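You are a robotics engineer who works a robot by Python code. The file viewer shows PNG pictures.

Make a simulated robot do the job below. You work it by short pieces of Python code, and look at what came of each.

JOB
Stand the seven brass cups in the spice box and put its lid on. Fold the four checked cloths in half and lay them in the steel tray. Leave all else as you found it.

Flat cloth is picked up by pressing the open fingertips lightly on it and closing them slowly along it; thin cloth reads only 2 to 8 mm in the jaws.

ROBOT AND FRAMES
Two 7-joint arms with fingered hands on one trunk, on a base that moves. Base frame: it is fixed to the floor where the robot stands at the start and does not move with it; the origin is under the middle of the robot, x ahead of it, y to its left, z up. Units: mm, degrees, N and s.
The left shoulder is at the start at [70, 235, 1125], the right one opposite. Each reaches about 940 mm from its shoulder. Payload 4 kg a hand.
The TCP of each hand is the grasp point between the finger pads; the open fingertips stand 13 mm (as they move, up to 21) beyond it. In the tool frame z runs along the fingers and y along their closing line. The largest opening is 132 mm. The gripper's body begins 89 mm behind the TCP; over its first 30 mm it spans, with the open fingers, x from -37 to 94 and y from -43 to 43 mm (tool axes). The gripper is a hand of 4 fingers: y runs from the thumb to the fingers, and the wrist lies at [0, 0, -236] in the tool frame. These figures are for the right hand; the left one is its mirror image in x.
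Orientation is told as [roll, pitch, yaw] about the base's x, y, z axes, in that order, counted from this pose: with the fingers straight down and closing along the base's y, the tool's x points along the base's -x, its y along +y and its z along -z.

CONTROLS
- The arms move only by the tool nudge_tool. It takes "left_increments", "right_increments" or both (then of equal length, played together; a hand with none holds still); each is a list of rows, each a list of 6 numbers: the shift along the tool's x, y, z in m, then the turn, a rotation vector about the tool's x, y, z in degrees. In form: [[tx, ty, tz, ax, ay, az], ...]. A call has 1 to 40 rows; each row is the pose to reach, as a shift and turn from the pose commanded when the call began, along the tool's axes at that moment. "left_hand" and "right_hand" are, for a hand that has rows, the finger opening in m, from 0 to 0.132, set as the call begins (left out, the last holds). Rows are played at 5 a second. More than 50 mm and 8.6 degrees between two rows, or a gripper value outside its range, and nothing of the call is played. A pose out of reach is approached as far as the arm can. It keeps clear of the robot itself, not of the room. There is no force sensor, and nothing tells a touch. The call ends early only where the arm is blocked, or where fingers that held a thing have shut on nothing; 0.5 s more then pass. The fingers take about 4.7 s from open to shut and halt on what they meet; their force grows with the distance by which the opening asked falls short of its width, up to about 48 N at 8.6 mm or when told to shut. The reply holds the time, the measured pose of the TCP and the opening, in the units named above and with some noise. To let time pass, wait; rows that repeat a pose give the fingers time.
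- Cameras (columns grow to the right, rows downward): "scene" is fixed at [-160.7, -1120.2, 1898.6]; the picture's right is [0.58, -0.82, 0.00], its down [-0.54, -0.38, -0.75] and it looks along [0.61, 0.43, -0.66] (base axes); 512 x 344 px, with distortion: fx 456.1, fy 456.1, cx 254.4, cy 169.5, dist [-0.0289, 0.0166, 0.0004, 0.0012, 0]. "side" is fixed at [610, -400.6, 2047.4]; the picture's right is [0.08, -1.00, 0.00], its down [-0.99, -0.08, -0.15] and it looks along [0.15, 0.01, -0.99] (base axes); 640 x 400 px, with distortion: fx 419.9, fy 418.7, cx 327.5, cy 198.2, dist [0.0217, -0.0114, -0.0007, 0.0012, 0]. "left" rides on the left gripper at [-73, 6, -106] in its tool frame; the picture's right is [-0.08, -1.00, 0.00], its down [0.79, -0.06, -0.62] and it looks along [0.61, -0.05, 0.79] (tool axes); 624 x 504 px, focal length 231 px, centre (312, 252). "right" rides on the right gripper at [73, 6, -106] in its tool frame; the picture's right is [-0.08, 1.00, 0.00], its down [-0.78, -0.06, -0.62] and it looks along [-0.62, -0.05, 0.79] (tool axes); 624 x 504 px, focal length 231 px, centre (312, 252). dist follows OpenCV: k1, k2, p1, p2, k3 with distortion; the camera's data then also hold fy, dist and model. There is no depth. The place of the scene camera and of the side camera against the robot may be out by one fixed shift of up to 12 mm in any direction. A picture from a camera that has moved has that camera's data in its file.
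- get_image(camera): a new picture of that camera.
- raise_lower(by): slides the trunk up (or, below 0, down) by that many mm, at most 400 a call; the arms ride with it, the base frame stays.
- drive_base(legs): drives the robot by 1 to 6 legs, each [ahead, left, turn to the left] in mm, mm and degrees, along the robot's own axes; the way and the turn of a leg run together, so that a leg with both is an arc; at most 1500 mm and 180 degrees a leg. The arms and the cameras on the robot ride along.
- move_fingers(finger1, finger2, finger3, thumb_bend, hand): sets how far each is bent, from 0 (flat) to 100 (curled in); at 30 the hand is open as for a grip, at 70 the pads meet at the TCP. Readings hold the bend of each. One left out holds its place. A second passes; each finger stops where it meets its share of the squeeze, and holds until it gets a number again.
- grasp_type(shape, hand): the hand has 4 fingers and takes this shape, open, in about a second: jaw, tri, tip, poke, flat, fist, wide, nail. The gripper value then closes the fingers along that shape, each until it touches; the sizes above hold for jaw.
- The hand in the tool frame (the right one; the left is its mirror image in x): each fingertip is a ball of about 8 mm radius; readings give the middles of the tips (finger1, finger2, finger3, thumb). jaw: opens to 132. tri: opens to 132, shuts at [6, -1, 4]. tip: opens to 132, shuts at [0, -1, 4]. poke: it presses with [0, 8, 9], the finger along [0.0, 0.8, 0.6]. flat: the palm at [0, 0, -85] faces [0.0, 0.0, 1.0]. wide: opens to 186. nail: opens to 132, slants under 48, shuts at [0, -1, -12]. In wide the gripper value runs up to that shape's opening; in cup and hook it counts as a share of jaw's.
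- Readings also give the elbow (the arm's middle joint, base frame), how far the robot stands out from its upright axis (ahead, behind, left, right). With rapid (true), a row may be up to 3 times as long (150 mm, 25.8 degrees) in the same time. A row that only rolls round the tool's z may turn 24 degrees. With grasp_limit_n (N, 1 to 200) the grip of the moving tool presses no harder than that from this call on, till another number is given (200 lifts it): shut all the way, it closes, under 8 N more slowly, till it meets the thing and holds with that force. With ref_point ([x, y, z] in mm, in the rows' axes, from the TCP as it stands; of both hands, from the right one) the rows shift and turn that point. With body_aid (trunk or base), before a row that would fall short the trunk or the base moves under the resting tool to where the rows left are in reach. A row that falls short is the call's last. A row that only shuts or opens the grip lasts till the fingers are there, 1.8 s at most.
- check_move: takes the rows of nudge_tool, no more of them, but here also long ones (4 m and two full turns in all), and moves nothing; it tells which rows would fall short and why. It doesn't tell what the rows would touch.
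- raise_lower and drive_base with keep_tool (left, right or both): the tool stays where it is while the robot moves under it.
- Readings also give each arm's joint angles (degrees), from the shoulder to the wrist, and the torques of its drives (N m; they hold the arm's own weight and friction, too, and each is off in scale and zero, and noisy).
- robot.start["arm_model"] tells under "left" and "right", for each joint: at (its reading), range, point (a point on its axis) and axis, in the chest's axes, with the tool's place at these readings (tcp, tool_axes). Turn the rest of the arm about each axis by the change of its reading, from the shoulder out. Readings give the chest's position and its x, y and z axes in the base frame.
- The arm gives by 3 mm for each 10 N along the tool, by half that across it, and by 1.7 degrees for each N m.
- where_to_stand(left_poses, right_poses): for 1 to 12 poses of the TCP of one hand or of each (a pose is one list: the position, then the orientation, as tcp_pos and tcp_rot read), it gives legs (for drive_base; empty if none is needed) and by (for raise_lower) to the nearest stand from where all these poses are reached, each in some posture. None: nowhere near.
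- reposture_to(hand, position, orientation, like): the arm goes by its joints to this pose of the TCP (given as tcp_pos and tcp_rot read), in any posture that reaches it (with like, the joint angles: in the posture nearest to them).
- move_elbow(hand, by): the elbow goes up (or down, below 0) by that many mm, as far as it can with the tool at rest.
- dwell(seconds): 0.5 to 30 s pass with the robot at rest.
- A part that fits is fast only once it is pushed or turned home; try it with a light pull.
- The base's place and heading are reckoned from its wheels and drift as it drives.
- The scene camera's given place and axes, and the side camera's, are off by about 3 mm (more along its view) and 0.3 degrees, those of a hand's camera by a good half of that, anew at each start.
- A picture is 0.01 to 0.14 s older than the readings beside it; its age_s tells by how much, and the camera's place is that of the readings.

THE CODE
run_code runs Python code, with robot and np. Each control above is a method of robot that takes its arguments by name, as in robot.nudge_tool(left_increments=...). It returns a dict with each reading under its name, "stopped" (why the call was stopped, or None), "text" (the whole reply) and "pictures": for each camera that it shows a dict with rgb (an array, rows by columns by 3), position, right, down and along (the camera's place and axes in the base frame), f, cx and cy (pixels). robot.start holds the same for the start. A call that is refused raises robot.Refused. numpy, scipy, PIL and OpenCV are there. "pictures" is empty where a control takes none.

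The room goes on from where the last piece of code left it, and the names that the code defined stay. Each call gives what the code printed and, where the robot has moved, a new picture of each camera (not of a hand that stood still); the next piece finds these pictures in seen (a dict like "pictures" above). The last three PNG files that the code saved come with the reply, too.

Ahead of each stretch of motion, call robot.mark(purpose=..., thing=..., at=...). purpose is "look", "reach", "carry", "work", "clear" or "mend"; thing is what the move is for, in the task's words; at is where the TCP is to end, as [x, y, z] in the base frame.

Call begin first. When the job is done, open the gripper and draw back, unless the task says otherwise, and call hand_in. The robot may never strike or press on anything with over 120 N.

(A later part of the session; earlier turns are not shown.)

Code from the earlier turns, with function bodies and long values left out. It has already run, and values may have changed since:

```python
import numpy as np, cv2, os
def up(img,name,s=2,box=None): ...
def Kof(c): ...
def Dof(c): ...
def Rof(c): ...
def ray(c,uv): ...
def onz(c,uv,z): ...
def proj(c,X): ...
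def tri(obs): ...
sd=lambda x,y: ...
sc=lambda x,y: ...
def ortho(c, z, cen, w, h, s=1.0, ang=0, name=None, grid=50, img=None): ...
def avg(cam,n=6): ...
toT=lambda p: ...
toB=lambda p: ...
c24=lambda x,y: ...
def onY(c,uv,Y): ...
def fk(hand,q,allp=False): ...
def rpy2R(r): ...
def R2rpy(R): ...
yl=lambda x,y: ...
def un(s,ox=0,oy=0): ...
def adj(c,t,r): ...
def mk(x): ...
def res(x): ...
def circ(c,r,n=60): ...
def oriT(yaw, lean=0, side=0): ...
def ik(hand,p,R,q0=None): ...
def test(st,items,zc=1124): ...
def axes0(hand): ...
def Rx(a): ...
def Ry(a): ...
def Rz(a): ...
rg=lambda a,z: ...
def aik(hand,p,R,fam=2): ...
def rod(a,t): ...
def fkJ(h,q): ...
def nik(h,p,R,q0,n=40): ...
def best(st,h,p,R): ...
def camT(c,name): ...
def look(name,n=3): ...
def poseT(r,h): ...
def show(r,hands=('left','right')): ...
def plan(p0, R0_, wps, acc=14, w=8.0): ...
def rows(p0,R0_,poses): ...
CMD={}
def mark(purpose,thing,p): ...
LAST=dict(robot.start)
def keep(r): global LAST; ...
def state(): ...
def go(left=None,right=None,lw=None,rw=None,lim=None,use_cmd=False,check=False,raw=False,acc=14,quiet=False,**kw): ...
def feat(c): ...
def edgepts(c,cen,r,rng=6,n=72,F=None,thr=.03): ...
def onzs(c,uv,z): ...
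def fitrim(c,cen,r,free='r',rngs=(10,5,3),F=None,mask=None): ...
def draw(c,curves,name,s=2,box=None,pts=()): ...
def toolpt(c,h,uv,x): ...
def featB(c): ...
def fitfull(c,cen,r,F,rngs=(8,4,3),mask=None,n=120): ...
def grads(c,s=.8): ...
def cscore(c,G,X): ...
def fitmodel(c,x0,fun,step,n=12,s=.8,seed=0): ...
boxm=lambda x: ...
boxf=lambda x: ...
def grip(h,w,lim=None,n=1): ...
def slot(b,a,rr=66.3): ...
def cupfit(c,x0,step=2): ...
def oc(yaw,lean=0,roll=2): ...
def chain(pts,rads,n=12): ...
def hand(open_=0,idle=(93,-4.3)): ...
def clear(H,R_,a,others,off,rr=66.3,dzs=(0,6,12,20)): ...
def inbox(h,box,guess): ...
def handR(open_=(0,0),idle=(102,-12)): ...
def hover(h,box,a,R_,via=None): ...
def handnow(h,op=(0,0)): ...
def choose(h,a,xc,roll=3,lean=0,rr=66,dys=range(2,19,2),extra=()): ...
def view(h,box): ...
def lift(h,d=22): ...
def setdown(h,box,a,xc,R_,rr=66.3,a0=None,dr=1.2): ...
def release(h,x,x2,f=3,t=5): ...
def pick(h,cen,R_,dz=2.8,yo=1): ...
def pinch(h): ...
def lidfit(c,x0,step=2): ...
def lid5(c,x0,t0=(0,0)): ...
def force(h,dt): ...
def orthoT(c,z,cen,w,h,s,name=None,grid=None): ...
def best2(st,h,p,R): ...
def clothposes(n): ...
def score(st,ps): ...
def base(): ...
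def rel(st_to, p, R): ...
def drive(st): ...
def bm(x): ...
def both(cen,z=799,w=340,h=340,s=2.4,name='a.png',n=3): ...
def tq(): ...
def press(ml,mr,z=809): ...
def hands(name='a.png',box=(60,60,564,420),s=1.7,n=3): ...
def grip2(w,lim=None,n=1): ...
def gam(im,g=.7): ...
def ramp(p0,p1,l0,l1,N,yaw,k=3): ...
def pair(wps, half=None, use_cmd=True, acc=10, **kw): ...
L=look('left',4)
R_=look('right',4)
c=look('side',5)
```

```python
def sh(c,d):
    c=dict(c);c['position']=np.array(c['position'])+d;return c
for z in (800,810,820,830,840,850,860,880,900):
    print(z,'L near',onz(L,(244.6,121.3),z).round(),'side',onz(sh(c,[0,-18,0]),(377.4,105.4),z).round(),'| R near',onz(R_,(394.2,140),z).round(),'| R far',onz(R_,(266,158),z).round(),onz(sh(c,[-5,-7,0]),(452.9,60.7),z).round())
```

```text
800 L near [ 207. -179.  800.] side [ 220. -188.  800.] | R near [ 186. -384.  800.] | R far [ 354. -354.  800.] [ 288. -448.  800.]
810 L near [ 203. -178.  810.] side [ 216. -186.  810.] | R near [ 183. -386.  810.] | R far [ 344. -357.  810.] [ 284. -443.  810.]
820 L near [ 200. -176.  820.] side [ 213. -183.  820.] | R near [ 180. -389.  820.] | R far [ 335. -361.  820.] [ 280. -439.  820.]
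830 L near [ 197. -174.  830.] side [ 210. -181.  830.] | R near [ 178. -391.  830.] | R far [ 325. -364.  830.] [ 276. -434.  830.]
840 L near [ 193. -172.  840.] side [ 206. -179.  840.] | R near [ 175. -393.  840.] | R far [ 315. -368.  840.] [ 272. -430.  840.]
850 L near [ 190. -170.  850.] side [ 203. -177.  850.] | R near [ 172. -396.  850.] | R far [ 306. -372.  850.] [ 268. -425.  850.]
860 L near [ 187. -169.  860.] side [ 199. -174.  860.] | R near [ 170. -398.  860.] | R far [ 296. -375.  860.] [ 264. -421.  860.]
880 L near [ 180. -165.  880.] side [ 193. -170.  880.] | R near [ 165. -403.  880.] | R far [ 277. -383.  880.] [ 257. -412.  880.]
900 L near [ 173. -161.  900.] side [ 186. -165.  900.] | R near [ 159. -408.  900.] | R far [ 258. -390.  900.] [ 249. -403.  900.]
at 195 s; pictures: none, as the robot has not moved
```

```python
mark('carry','blue checked cloth',[108,-371,850])
r=pair([([184,-290,912],None,16,14),([140,-290,884],None,16,15),([110,-290,851],None,16)])
def view(box=(20,420,60,564),s=1.8):
    global L,R_,c
    L=look('left',3);R_=look('right',3)
    up(np.hstack([gam(L['rgb'][box[0]:box[1],box[2]:box[3]]),gam(R_['rgb'][box[0]:box[1],box[2]:box[3]])]),'a.png',s)
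    c=look('side',4);up(gam(c['rgb'][50:190,340:510]),'b.png',6)
view()
```

```text
rows 11
t 197.3 stopped None chest [429.2, -794.2, 1357.8]
left [ 112.3 -209.9  853.4] [-32.2   0.4  89.7] w 3.3 q [  76.    7. -113.   78.  -50.  -39.  -23.] el [-103.   46. 1263.]
right [ 108.  -369.   849.9] [-31.8   0.1  89.9] w 0.0 q [  76.   34. -113.   93.  -38.  -39.  -42.] el [-149. -606. 1270.]
at 197 s; pictures: scene, right, left, side, a.png, b.png
```

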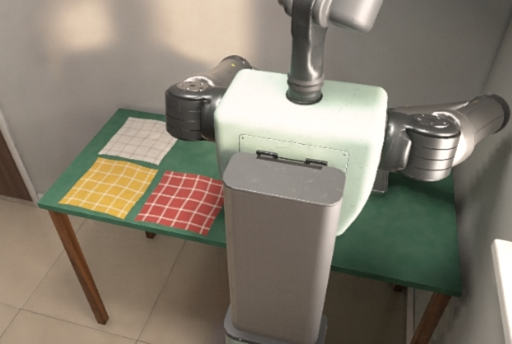

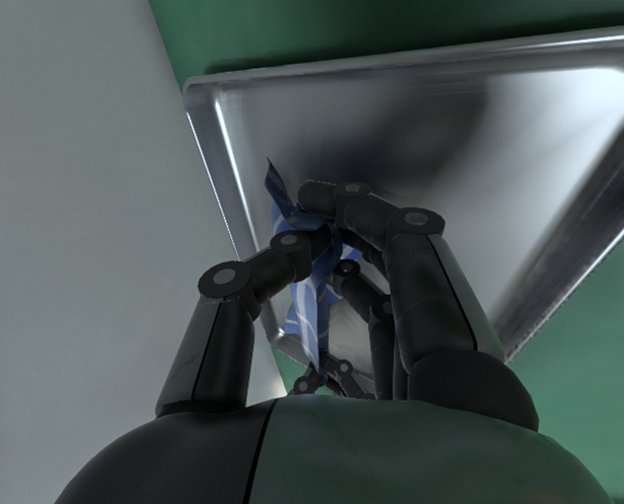

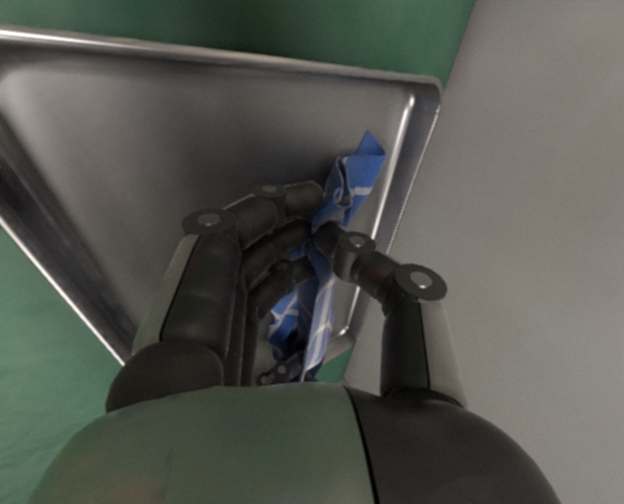

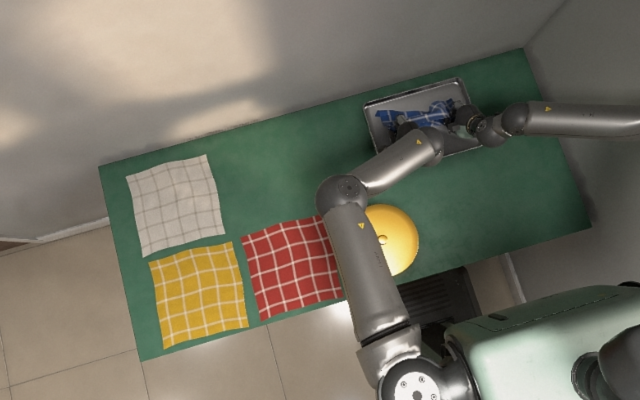

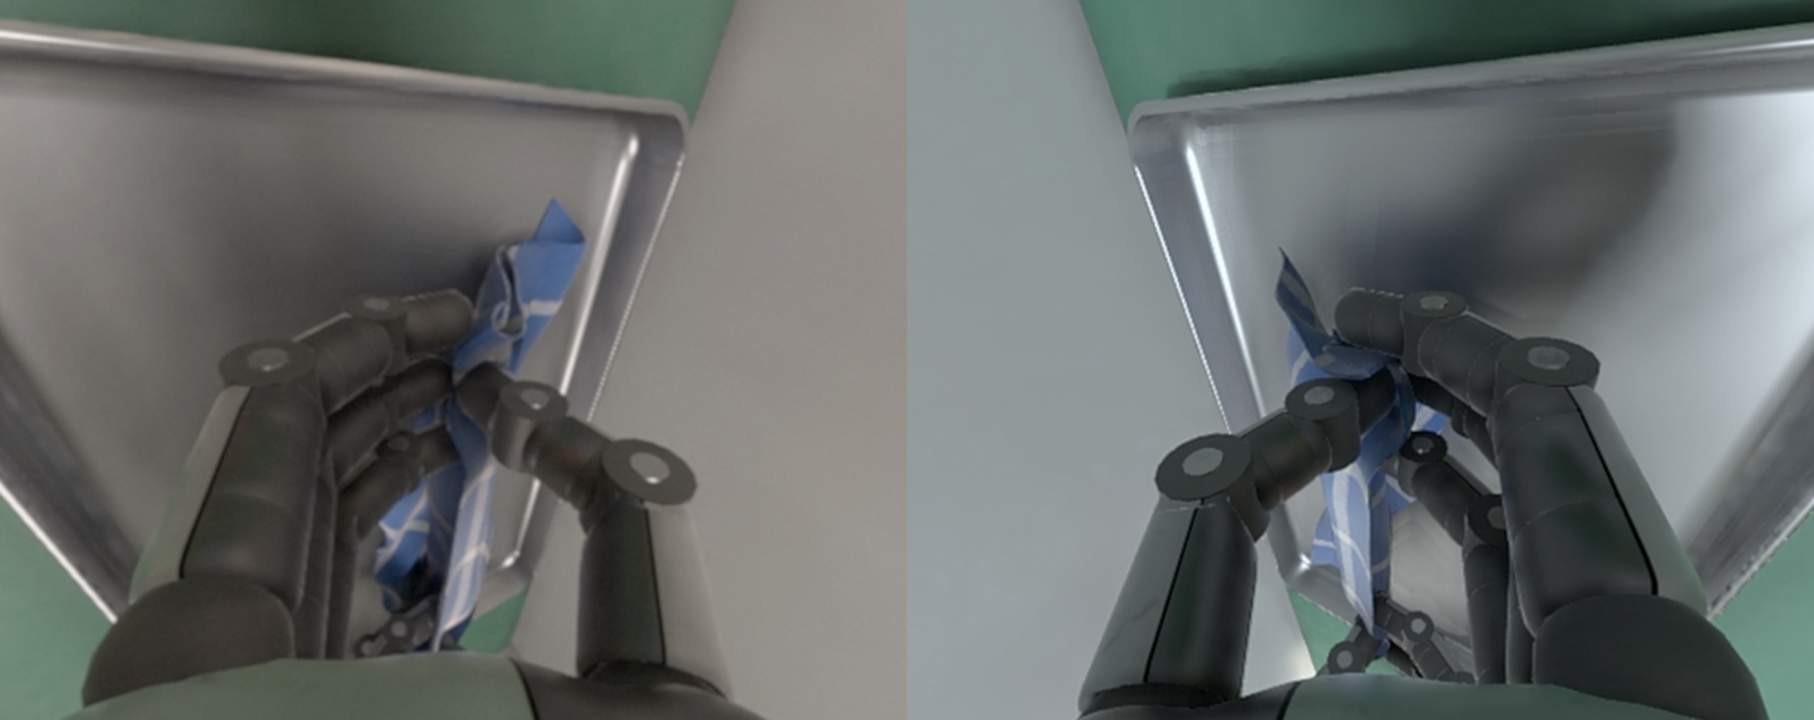

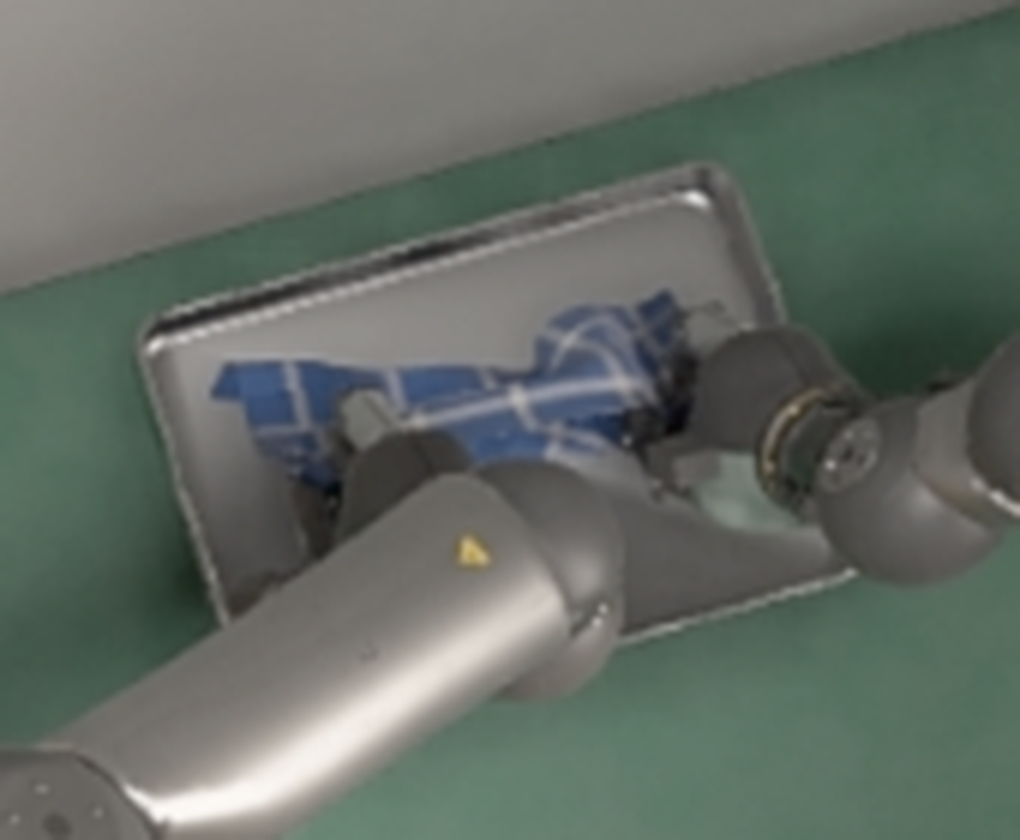

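```python
both((117,-290),z=801,w=340,h=260,s=2.6,name='a.png')
orthoT(sh(c,[0,-12,0]),801,(117,-290),340,260,3.5,'b.png',50)
up(np.hstack([gam(L['rgb'][200:400,240:380],.6),gam(R_['rgb'][150:390,255:385],.6)[:200]]),'c.png',6);
```

```text
at 197 s; pictures: a.png, b.png, c.png
```

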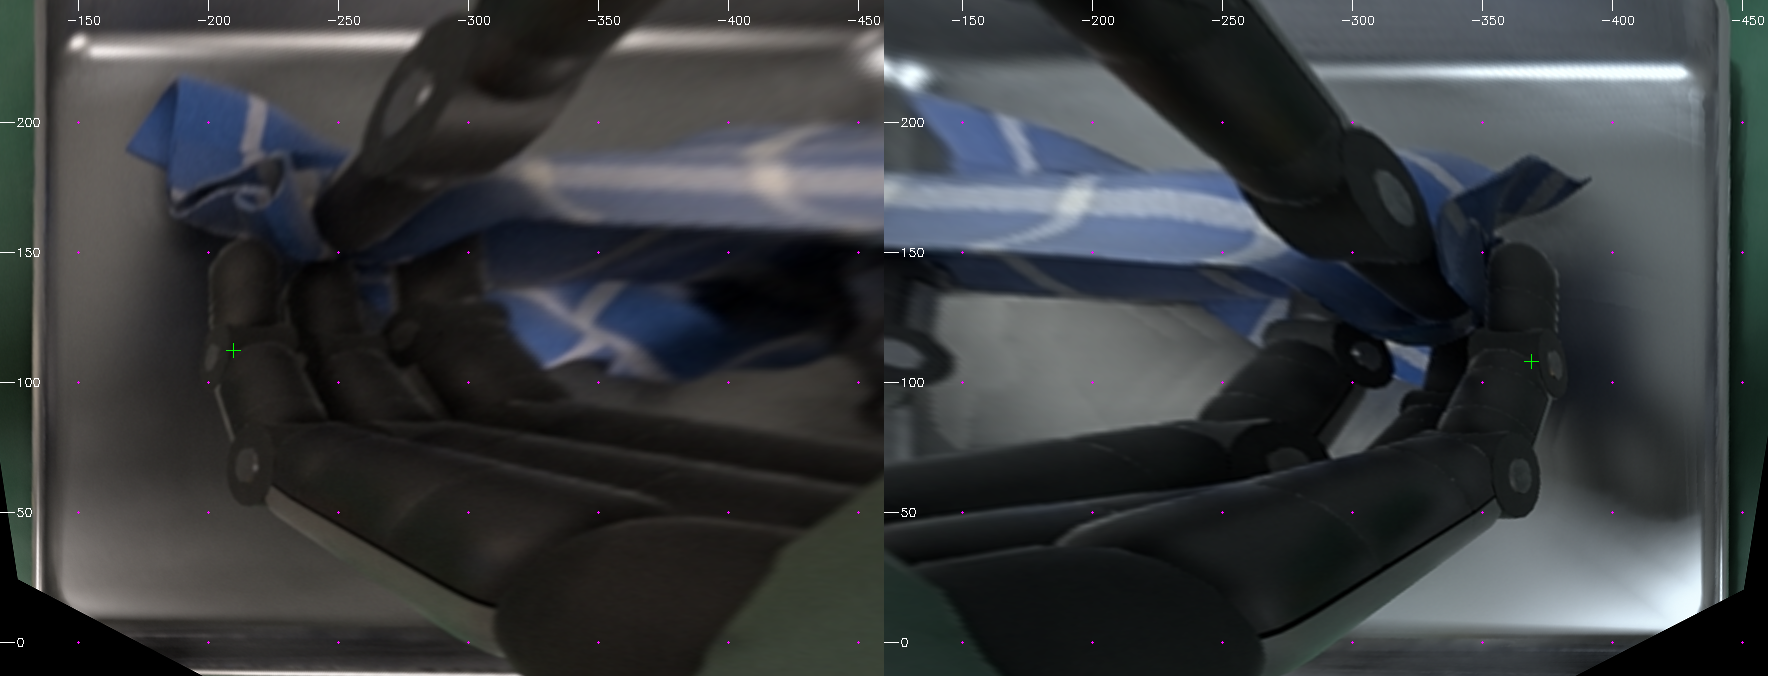

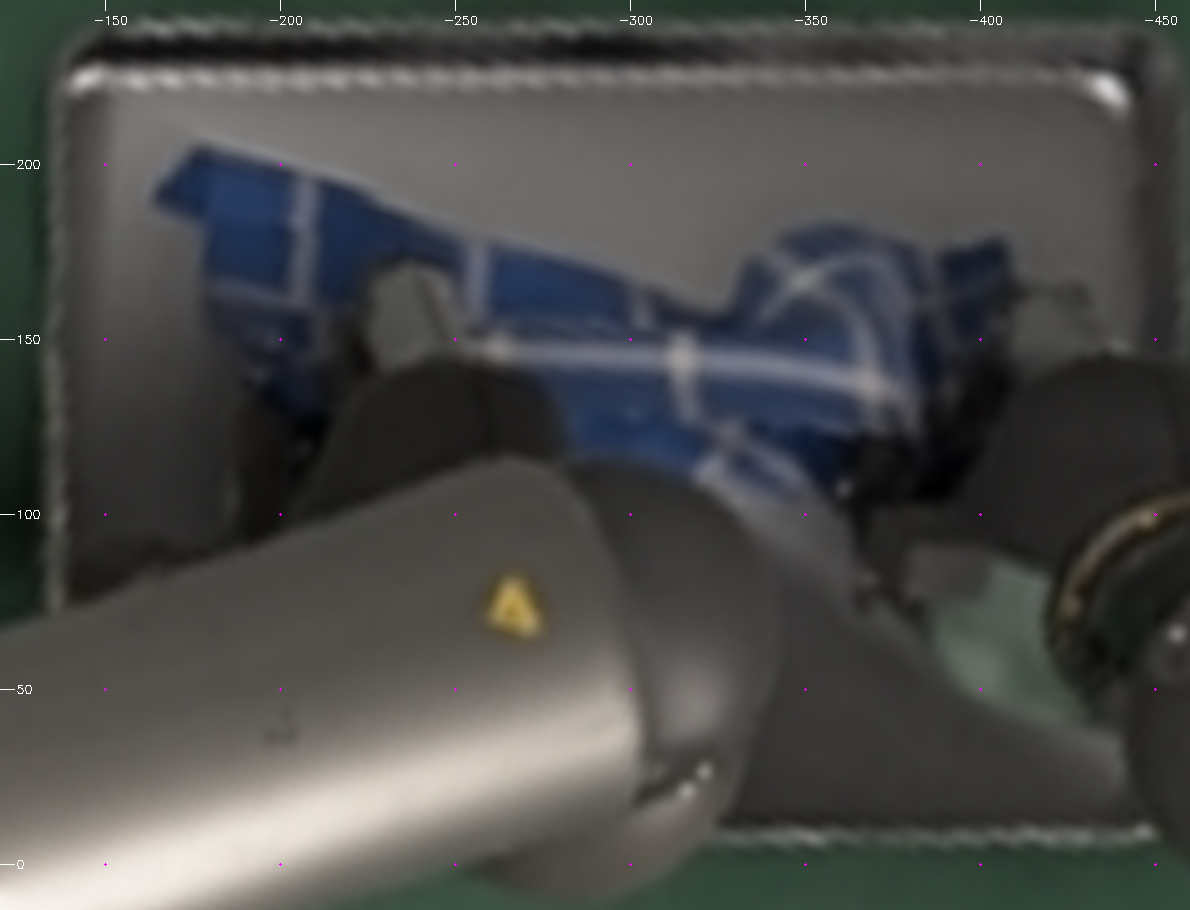

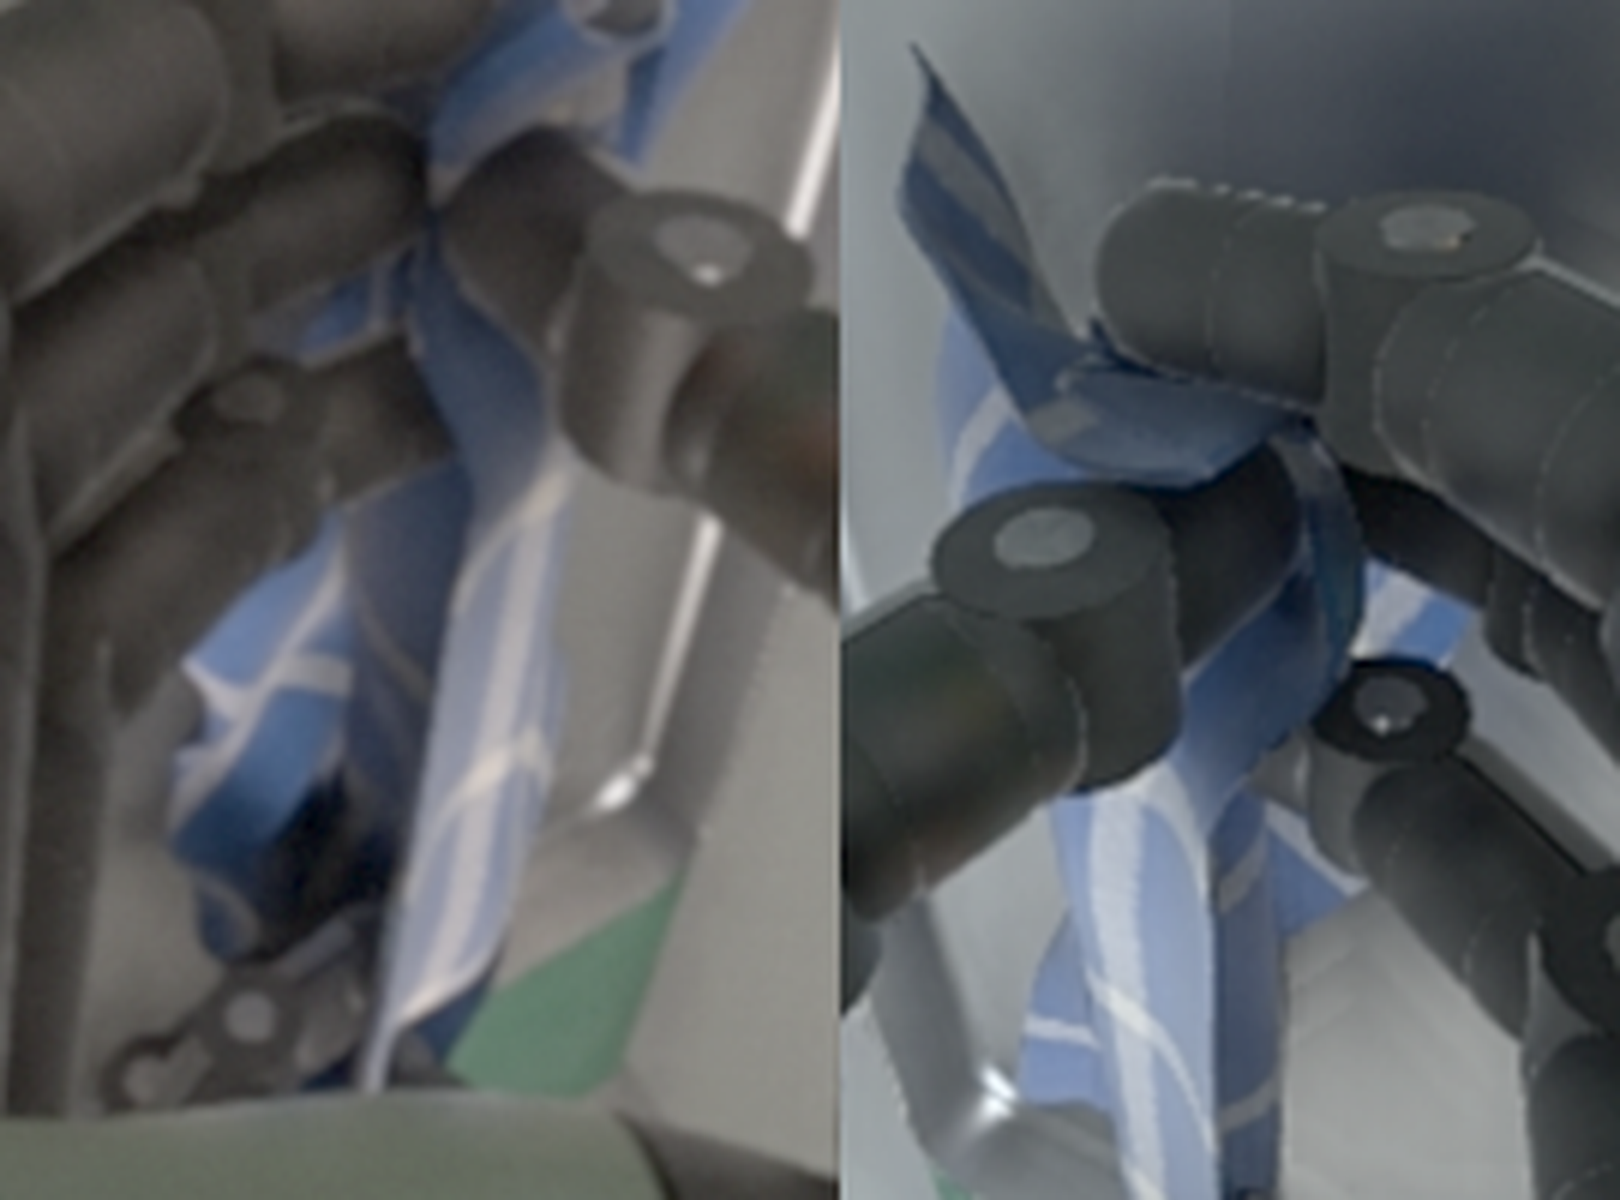

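```python
st=(-508,-196,0,1358)
for z,X,ln in ((940,135,58),(890,135,58),(850,95,55),(835,80,40),(825,80,35),(880,40,35)):
    print(z,X,ln,best2(st,'left',[X,-209,z],oriT(90,ln)),best2(st,'right',[X,-371,z],oriT(90,ln)))
r=pair([([135,-290,940],oriT(90,58),25),([135,-290,890],None,16),([95,-290,850],oriT(90,55),16),([80,-290,828],oriT(90,35),16)],check=True)
```

```text
940 135 58 (32.6, array([  76.,   10., -114.,   89.,  -37.,  -68.,  -30.]), array([-107.,   73., 1264.])) (15.8, array([  83.,   37., -131.,  105.,    4.,  -60.,  -62.]), array([-155., -622., 1306.]))
890 135 58 (25.0, array([  74.,    6., -122.,   83.,  -27.,  -66.,  -33.]), array([-111.,   54., 1248.])) (11.3, array([  79.,   33., -136.,   97.,   12.,  -59.,  -63.]), array([-146., -598., 1280.]))
850 95 55 (23.1, array([  71.,    5., -124.,   83.,  -27.,  -68.,  -30.]), array([-118.,   49., 1227.])) (7.3, array([  76.,   31., -140.,   98.,   15.,  -60.,  -62.]), array([-147., -591., 1264.]))
835 80 40 (32.9, array([  66.,   10., -108.,   82.,  -42.,  -57.,  -34.]), array([-129.,   72., 1207.])) (33.1, array([  68.,   39., -114.,   98.,  -19.,  -51.,  -56.]), array([-179., -627., 1240.]))
825 80 35 (31.7, array([  66.,    9., -107.,   78.,  -46.,  -51.,  -33.]), array([-127.,   64., 1209.])) (37.5, array([  67.,   38., -110.,   95.,  -28.,  -46.,  -53.]), array([-177., -621., 1236.]))
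880 40 35 (22.4, array([  77.,    7., -113.,   92.,  -62.,  -49.,   -8.]), array([-105.,   54., 1267.])) (34.7, array([  72.,   43., -109.,  109.,  -39.,  -52.,  -42.]), array([-184., -645., 1265.]))
17 every row is in reach
left fingertips at the last pose, as now bent (base frame): [[970.0, -573.0, 824.0], [977.0, -596.0, 820.0], [990.0, -615.0, 827.0], [988.0, -591.0, 834.0]]
right fingertips at the last pose, as now bent (base frame): [[1040.0, -769.0, 823.0], [1021.0, -751.0, 811.0], [1026.0, -725.0, 823.0], [1031.0, -748.0, 824.0]]
at 197 s; pictures: scene, side
```

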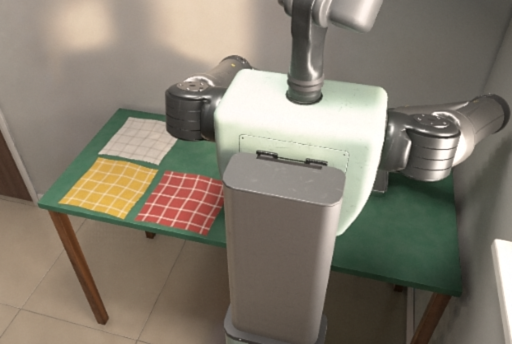

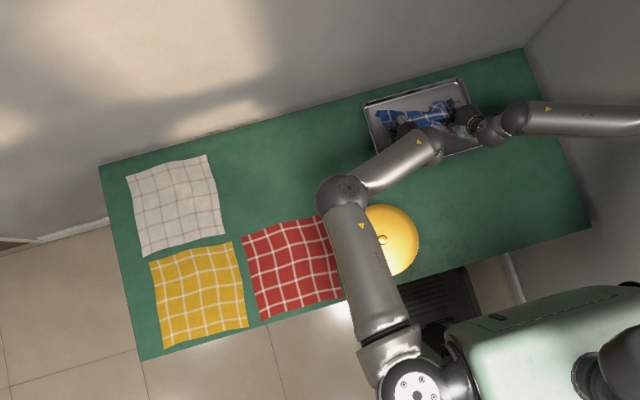

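```python
mark('mend','blue checked cloth',[133,-371,935])
r=keep(robot.move_fingers(finger1=60,finger3=60,hand='right'));print(LAST['right_gripper_width'],LAST['right_bend'],LAST['right_fingertips'])
view()
```

```text
16.5 [60.0, 63.0, 60.0, 70.0] [[23.1, 23.6, 4.9], [0.1, 20.1, 6.7], [-22.5, 24.5, 5.1], [-0.2, 3.9, -0.1]]
at 199 s; pictures: scene, right, side, a.png, b.png
```

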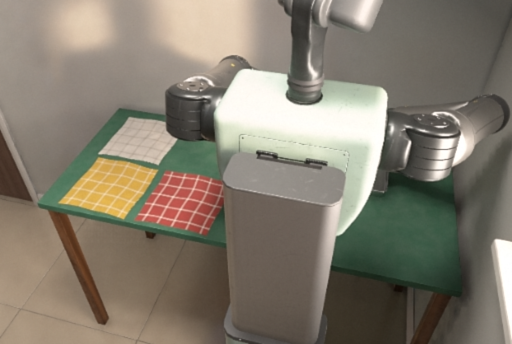

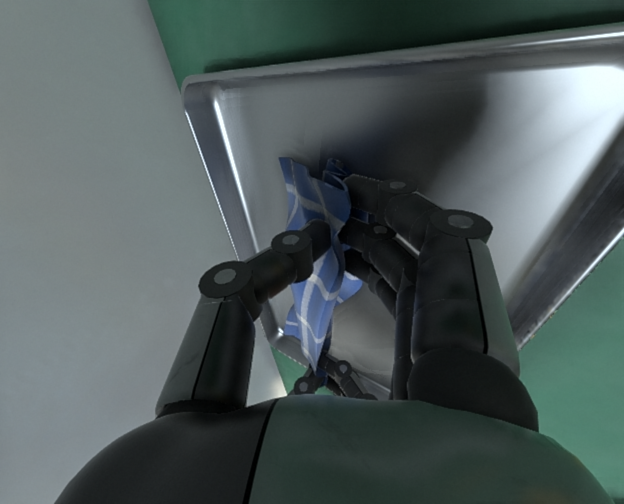

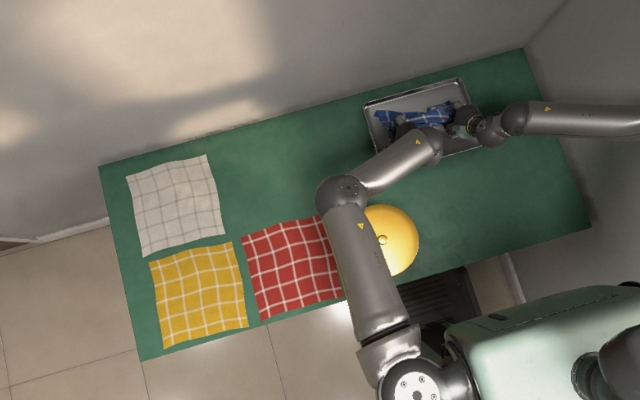

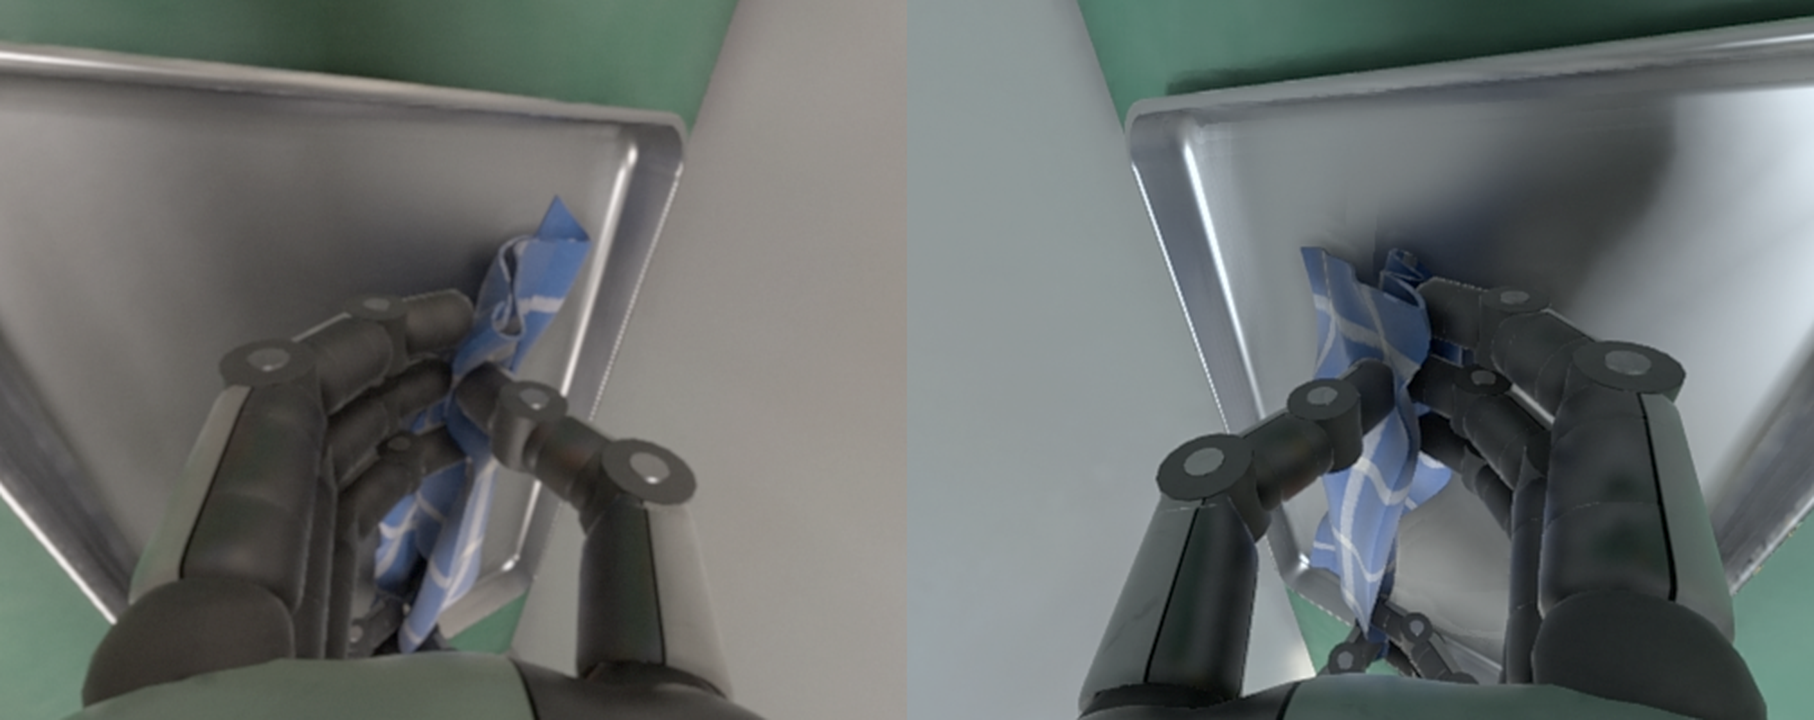

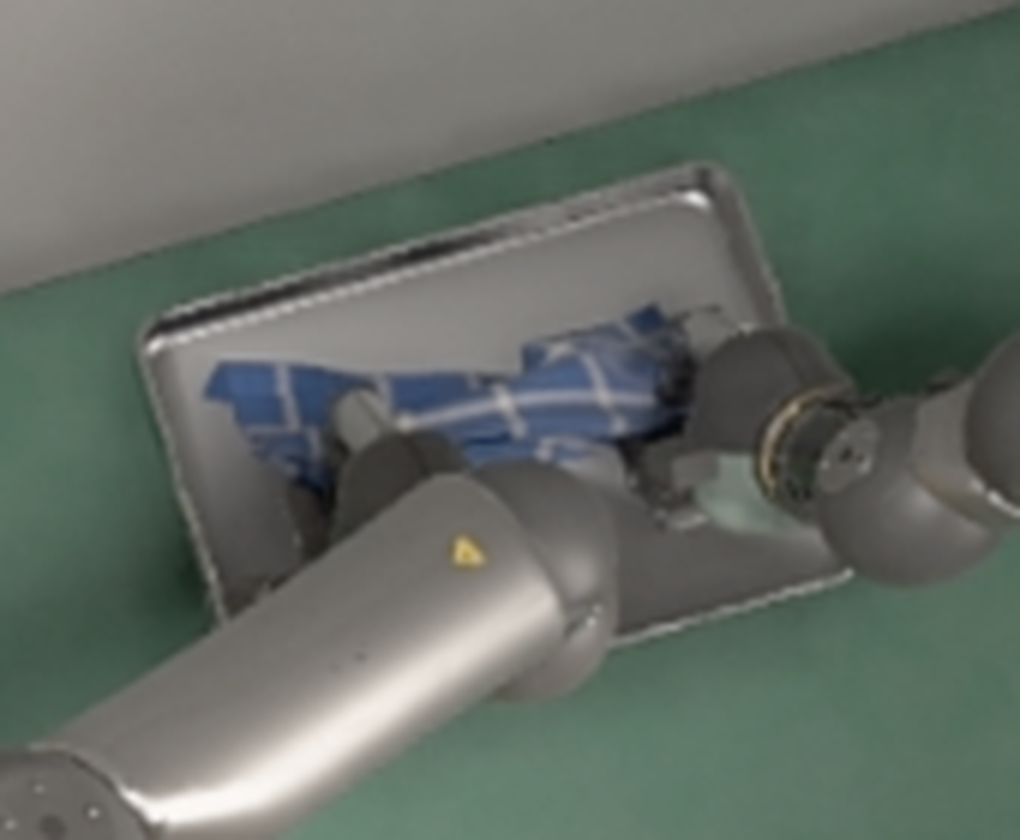

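```python
r=pair([([140,-290,935],oriT(90,56),24)],half=[2,83,1.5])
for h in('left','right'): print(h,LAST[h+'_bend'],LAST[h+'_fingertips'])
view()
```

```text
rows 7
t 201.8 stopped None chest [429.1, -794.2, 1359.5]
left [ 142.4 -204.2  936.2] [-56.2   0.1  89.7] w 2.6 q [  81.    8. -120.   90.  -42.  -63.  -20.] el [ -96.   57. 1292.]
right [ 138.  -369.4  934.2] [-55.9   0.1  90. ] w 16.5 q [  83.   37. -129.  105.   -2.  -60.  -58.] el [-151. -624. 1306.]
left [72.0, 70.0, 74.0, 68.0] [[-23.4, 3.8, 2.9], [0.1, 7.3, 5.8], [22.9, -2.0, 2.3], [0.1, -9.3, 2.0]]
right [60.0, 62.0, 60.0, 70.0] [[23.1, 23.6, 4.9], [0.1, 20.1, 6.7], [-22.5, 24.5, 5.1], [-0.2, 3.9, -0.1]]
at 202 s; pictures: scene, right, left, side, a.png, b.png
```

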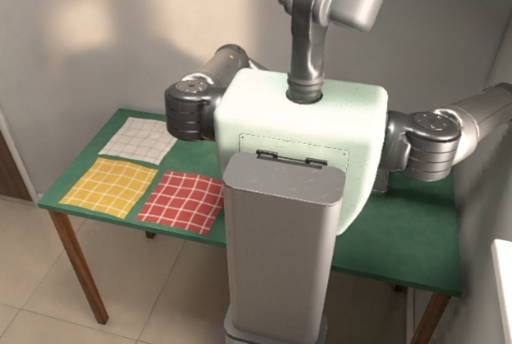

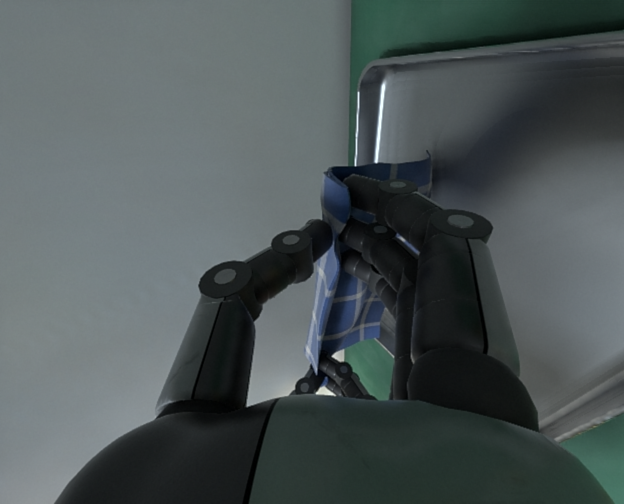

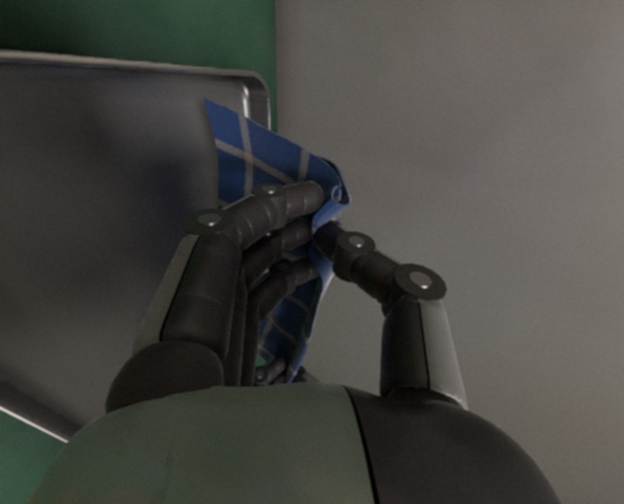

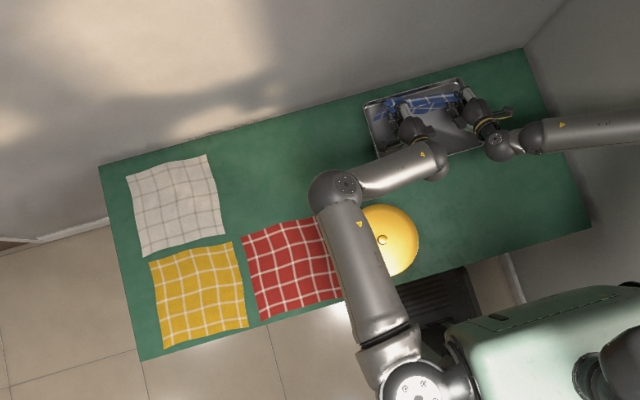

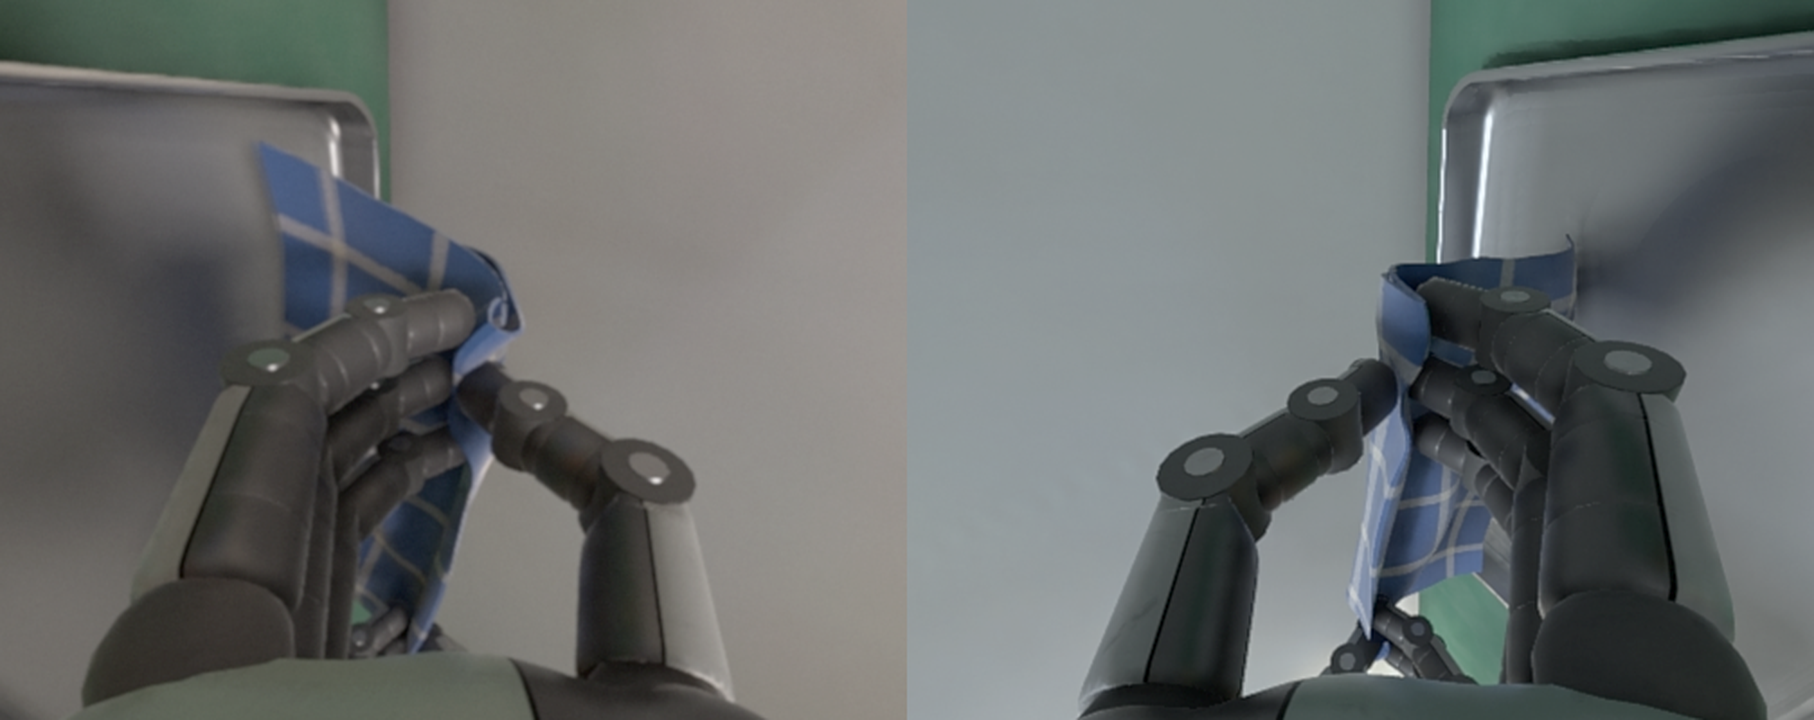

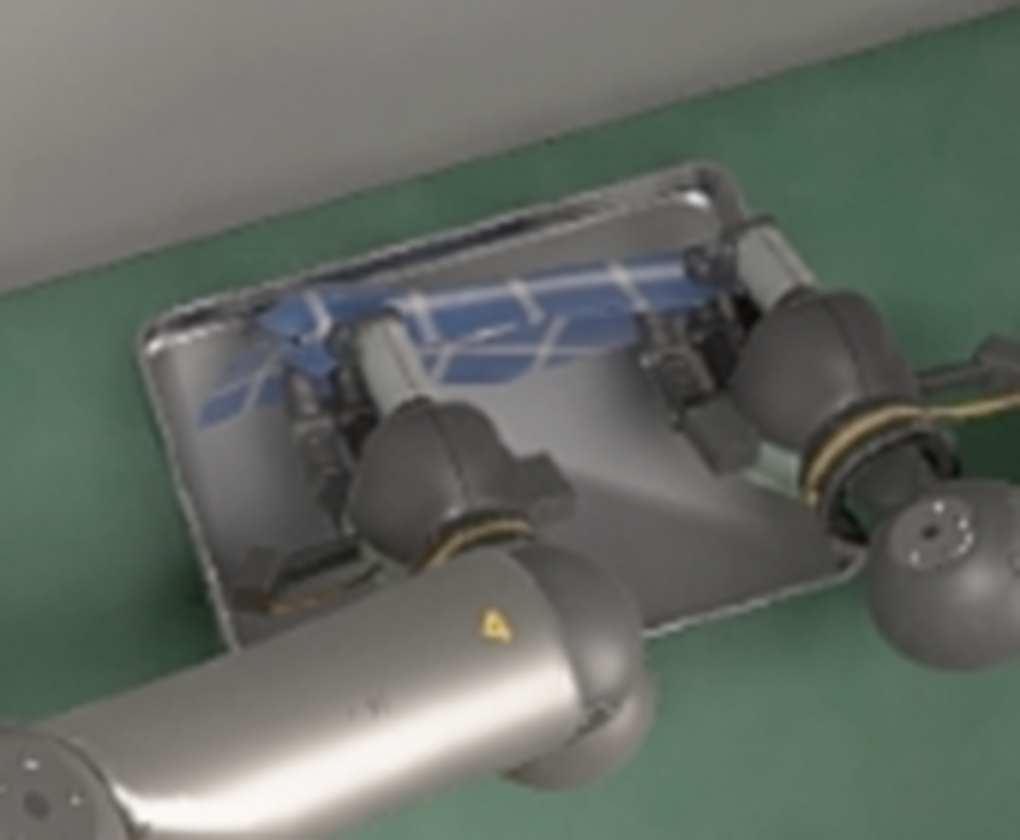

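```python
cs=sh(c,[0,-16,0])
pL=(60+259/1.8,20+143/1.8);pLs=(340+200/6,50+428/6);pLr=(60+(1482-907)/1.8,20+571/1.8);pR=(60+(1567-907)/1.8,20+236/1.8)
print(tri([(L,pL),(cs,pLs)]),tri([(L,pL),(sh(R_,[4,-12,0]),pLr)]))
for z in (800,810,820,830,840): print(z,onz(L,pL,z).round(),onz(cs,pLs,z).round(),onz(R_,pLr,z).round(),'|R',onz(R_,pR,z).round(),'| mid',onz(cs,(340+510/6,50+380/6),z).round(),onz(cs,(340+640/6,50+342/6),z).round())
up(np.hstack([gam(L['rgb'][80:400,180:380],.55),gam(R_['rgb'][80:400,280:480],.55)]),'a.png',4);
```

```text
(array([ 165.2, -152.1,  828.9]), [0.7, 0.7]) (array([ 163.2, -151.4,  828.5]), [1.7, 1.7])
800 [ 185. -155.  800.] [ 174. -159.  800.] [177. -88. 800.] |R [ 164. -382.  800.] | mid [ 154. -319.  800.] [ 154. -390.  800.]
810 [ 178. -154.  810.] [ 171. -157.  810.] [ 170. -107.  810.] |R [ 158. -385.  810.] | mid [ 151. -316.  810.] [ 151. -386.  810.]
820 [ 171. -153.  820.] [ 168. -155.  820.] [ 163. -125.  820.] |R [ 152. -388.  820.] | mid [ 148. -312.  820.] [ 149. -382.  820.]
830 [ 164. -151.  830.] [ 165. -153.  830.] [ 156. -144.  830.] |R [ 146. -391.  830.] | mid [ 145. -309.  830.] [ 146. -378.  830.]
840 [ 157. -150.  840.] [ 162. -150.  840.] [ 149. -163.  840.] |R [ 140. -394.  840.] | mid [ 142. -306.  840.] [ 143. -374.  840.]
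at 202 s; pictures: a.png
```

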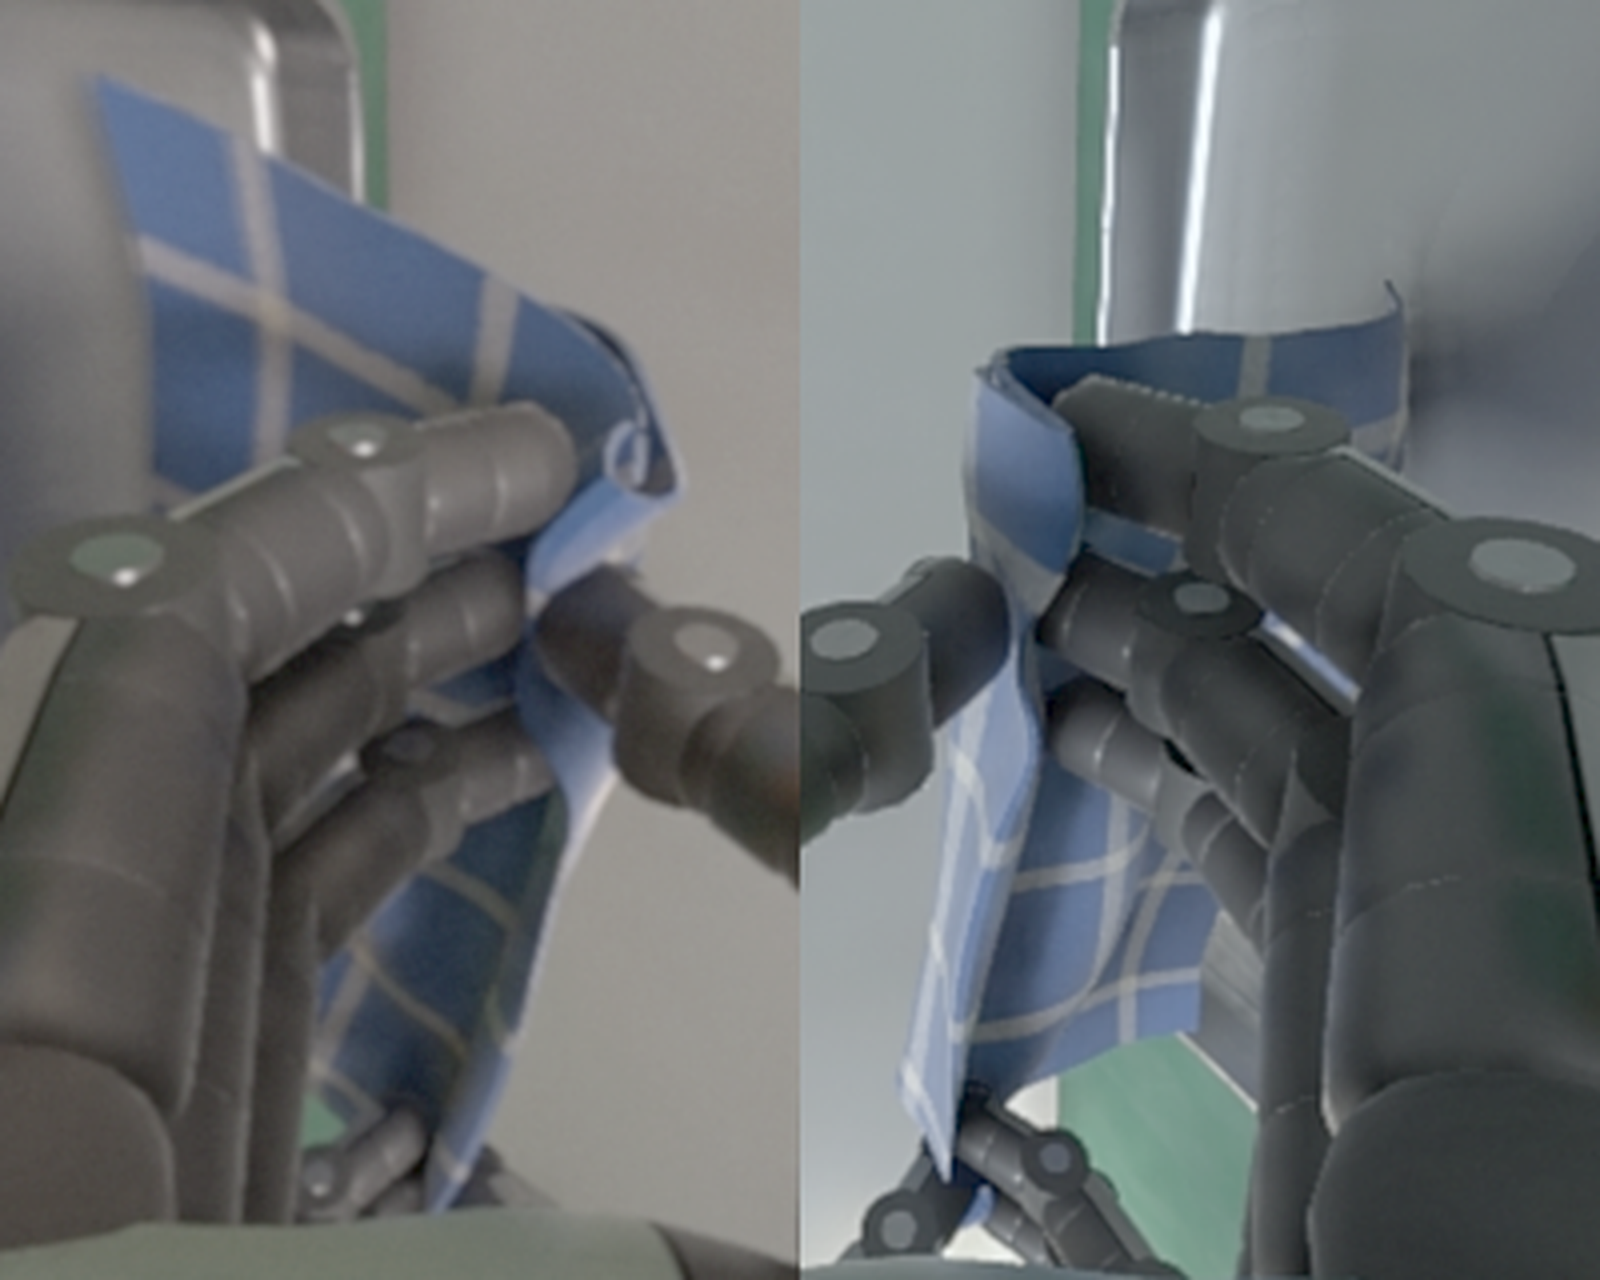

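```python
def onx(c,uv,X):
    o,d=ray(c,uv);return o+d*(X-o[0])/d[0]
print(R_['position'],L['position'])
for X in (140,150,160,170):
    print(X,[onx(R_,(280+(u-800)/4,80+v/4),X).round() for u,v in((1010,350),(1256,337),(1398,308),(1388,283))])
for X in (160,170):
    print(X,[onx(L,(180+u/4,80+v/4),X).round() for u,v in((97,75),(245,140),(503,282),(610,370))])
up(gam(look('right',8)['rgb'][130:230,360:460],.55),'a.png',10);
```

```text
[  47.4 -441.4  989.4] [  51.5 -130.6  990.5]
140 [array([ 140., -403.,  918.]), array([ 140., -393.,  871.]), array([ 140., -390.,  835.]), array([ 140., -394.,  839.])]
150 [array([ 150., -399.,  910.]), array([ 150., -388.,  858.]), array([ 150., -384.,  818.]), array([ 150., -389.,  823.])]
160 [array([ 160., -395.,  902.]), array([ 160., -383.,  845.]), array([ 160., -378.,  801.]), array([ 160., -384.,  807.])]
170 [array([ 170., -390.,  895.]), array([ 170., -378.,  832.]), array([ 170., -373.,  785.]), array([ 170., -379.,  791.])]
160 [array([ 160., -150.,  836.]), array([ 160., -155.,  869.]), array([ 160., -165.,  917.]), array([ 160., -172.,  934.])]
170 [array([ 170., -152.,  822.]), array([ 170., -157.,  858.]), array([ 170., -168.,  910.]), array([ 170., -176.,  929.])]
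at 202 s; pictures: a.png
```

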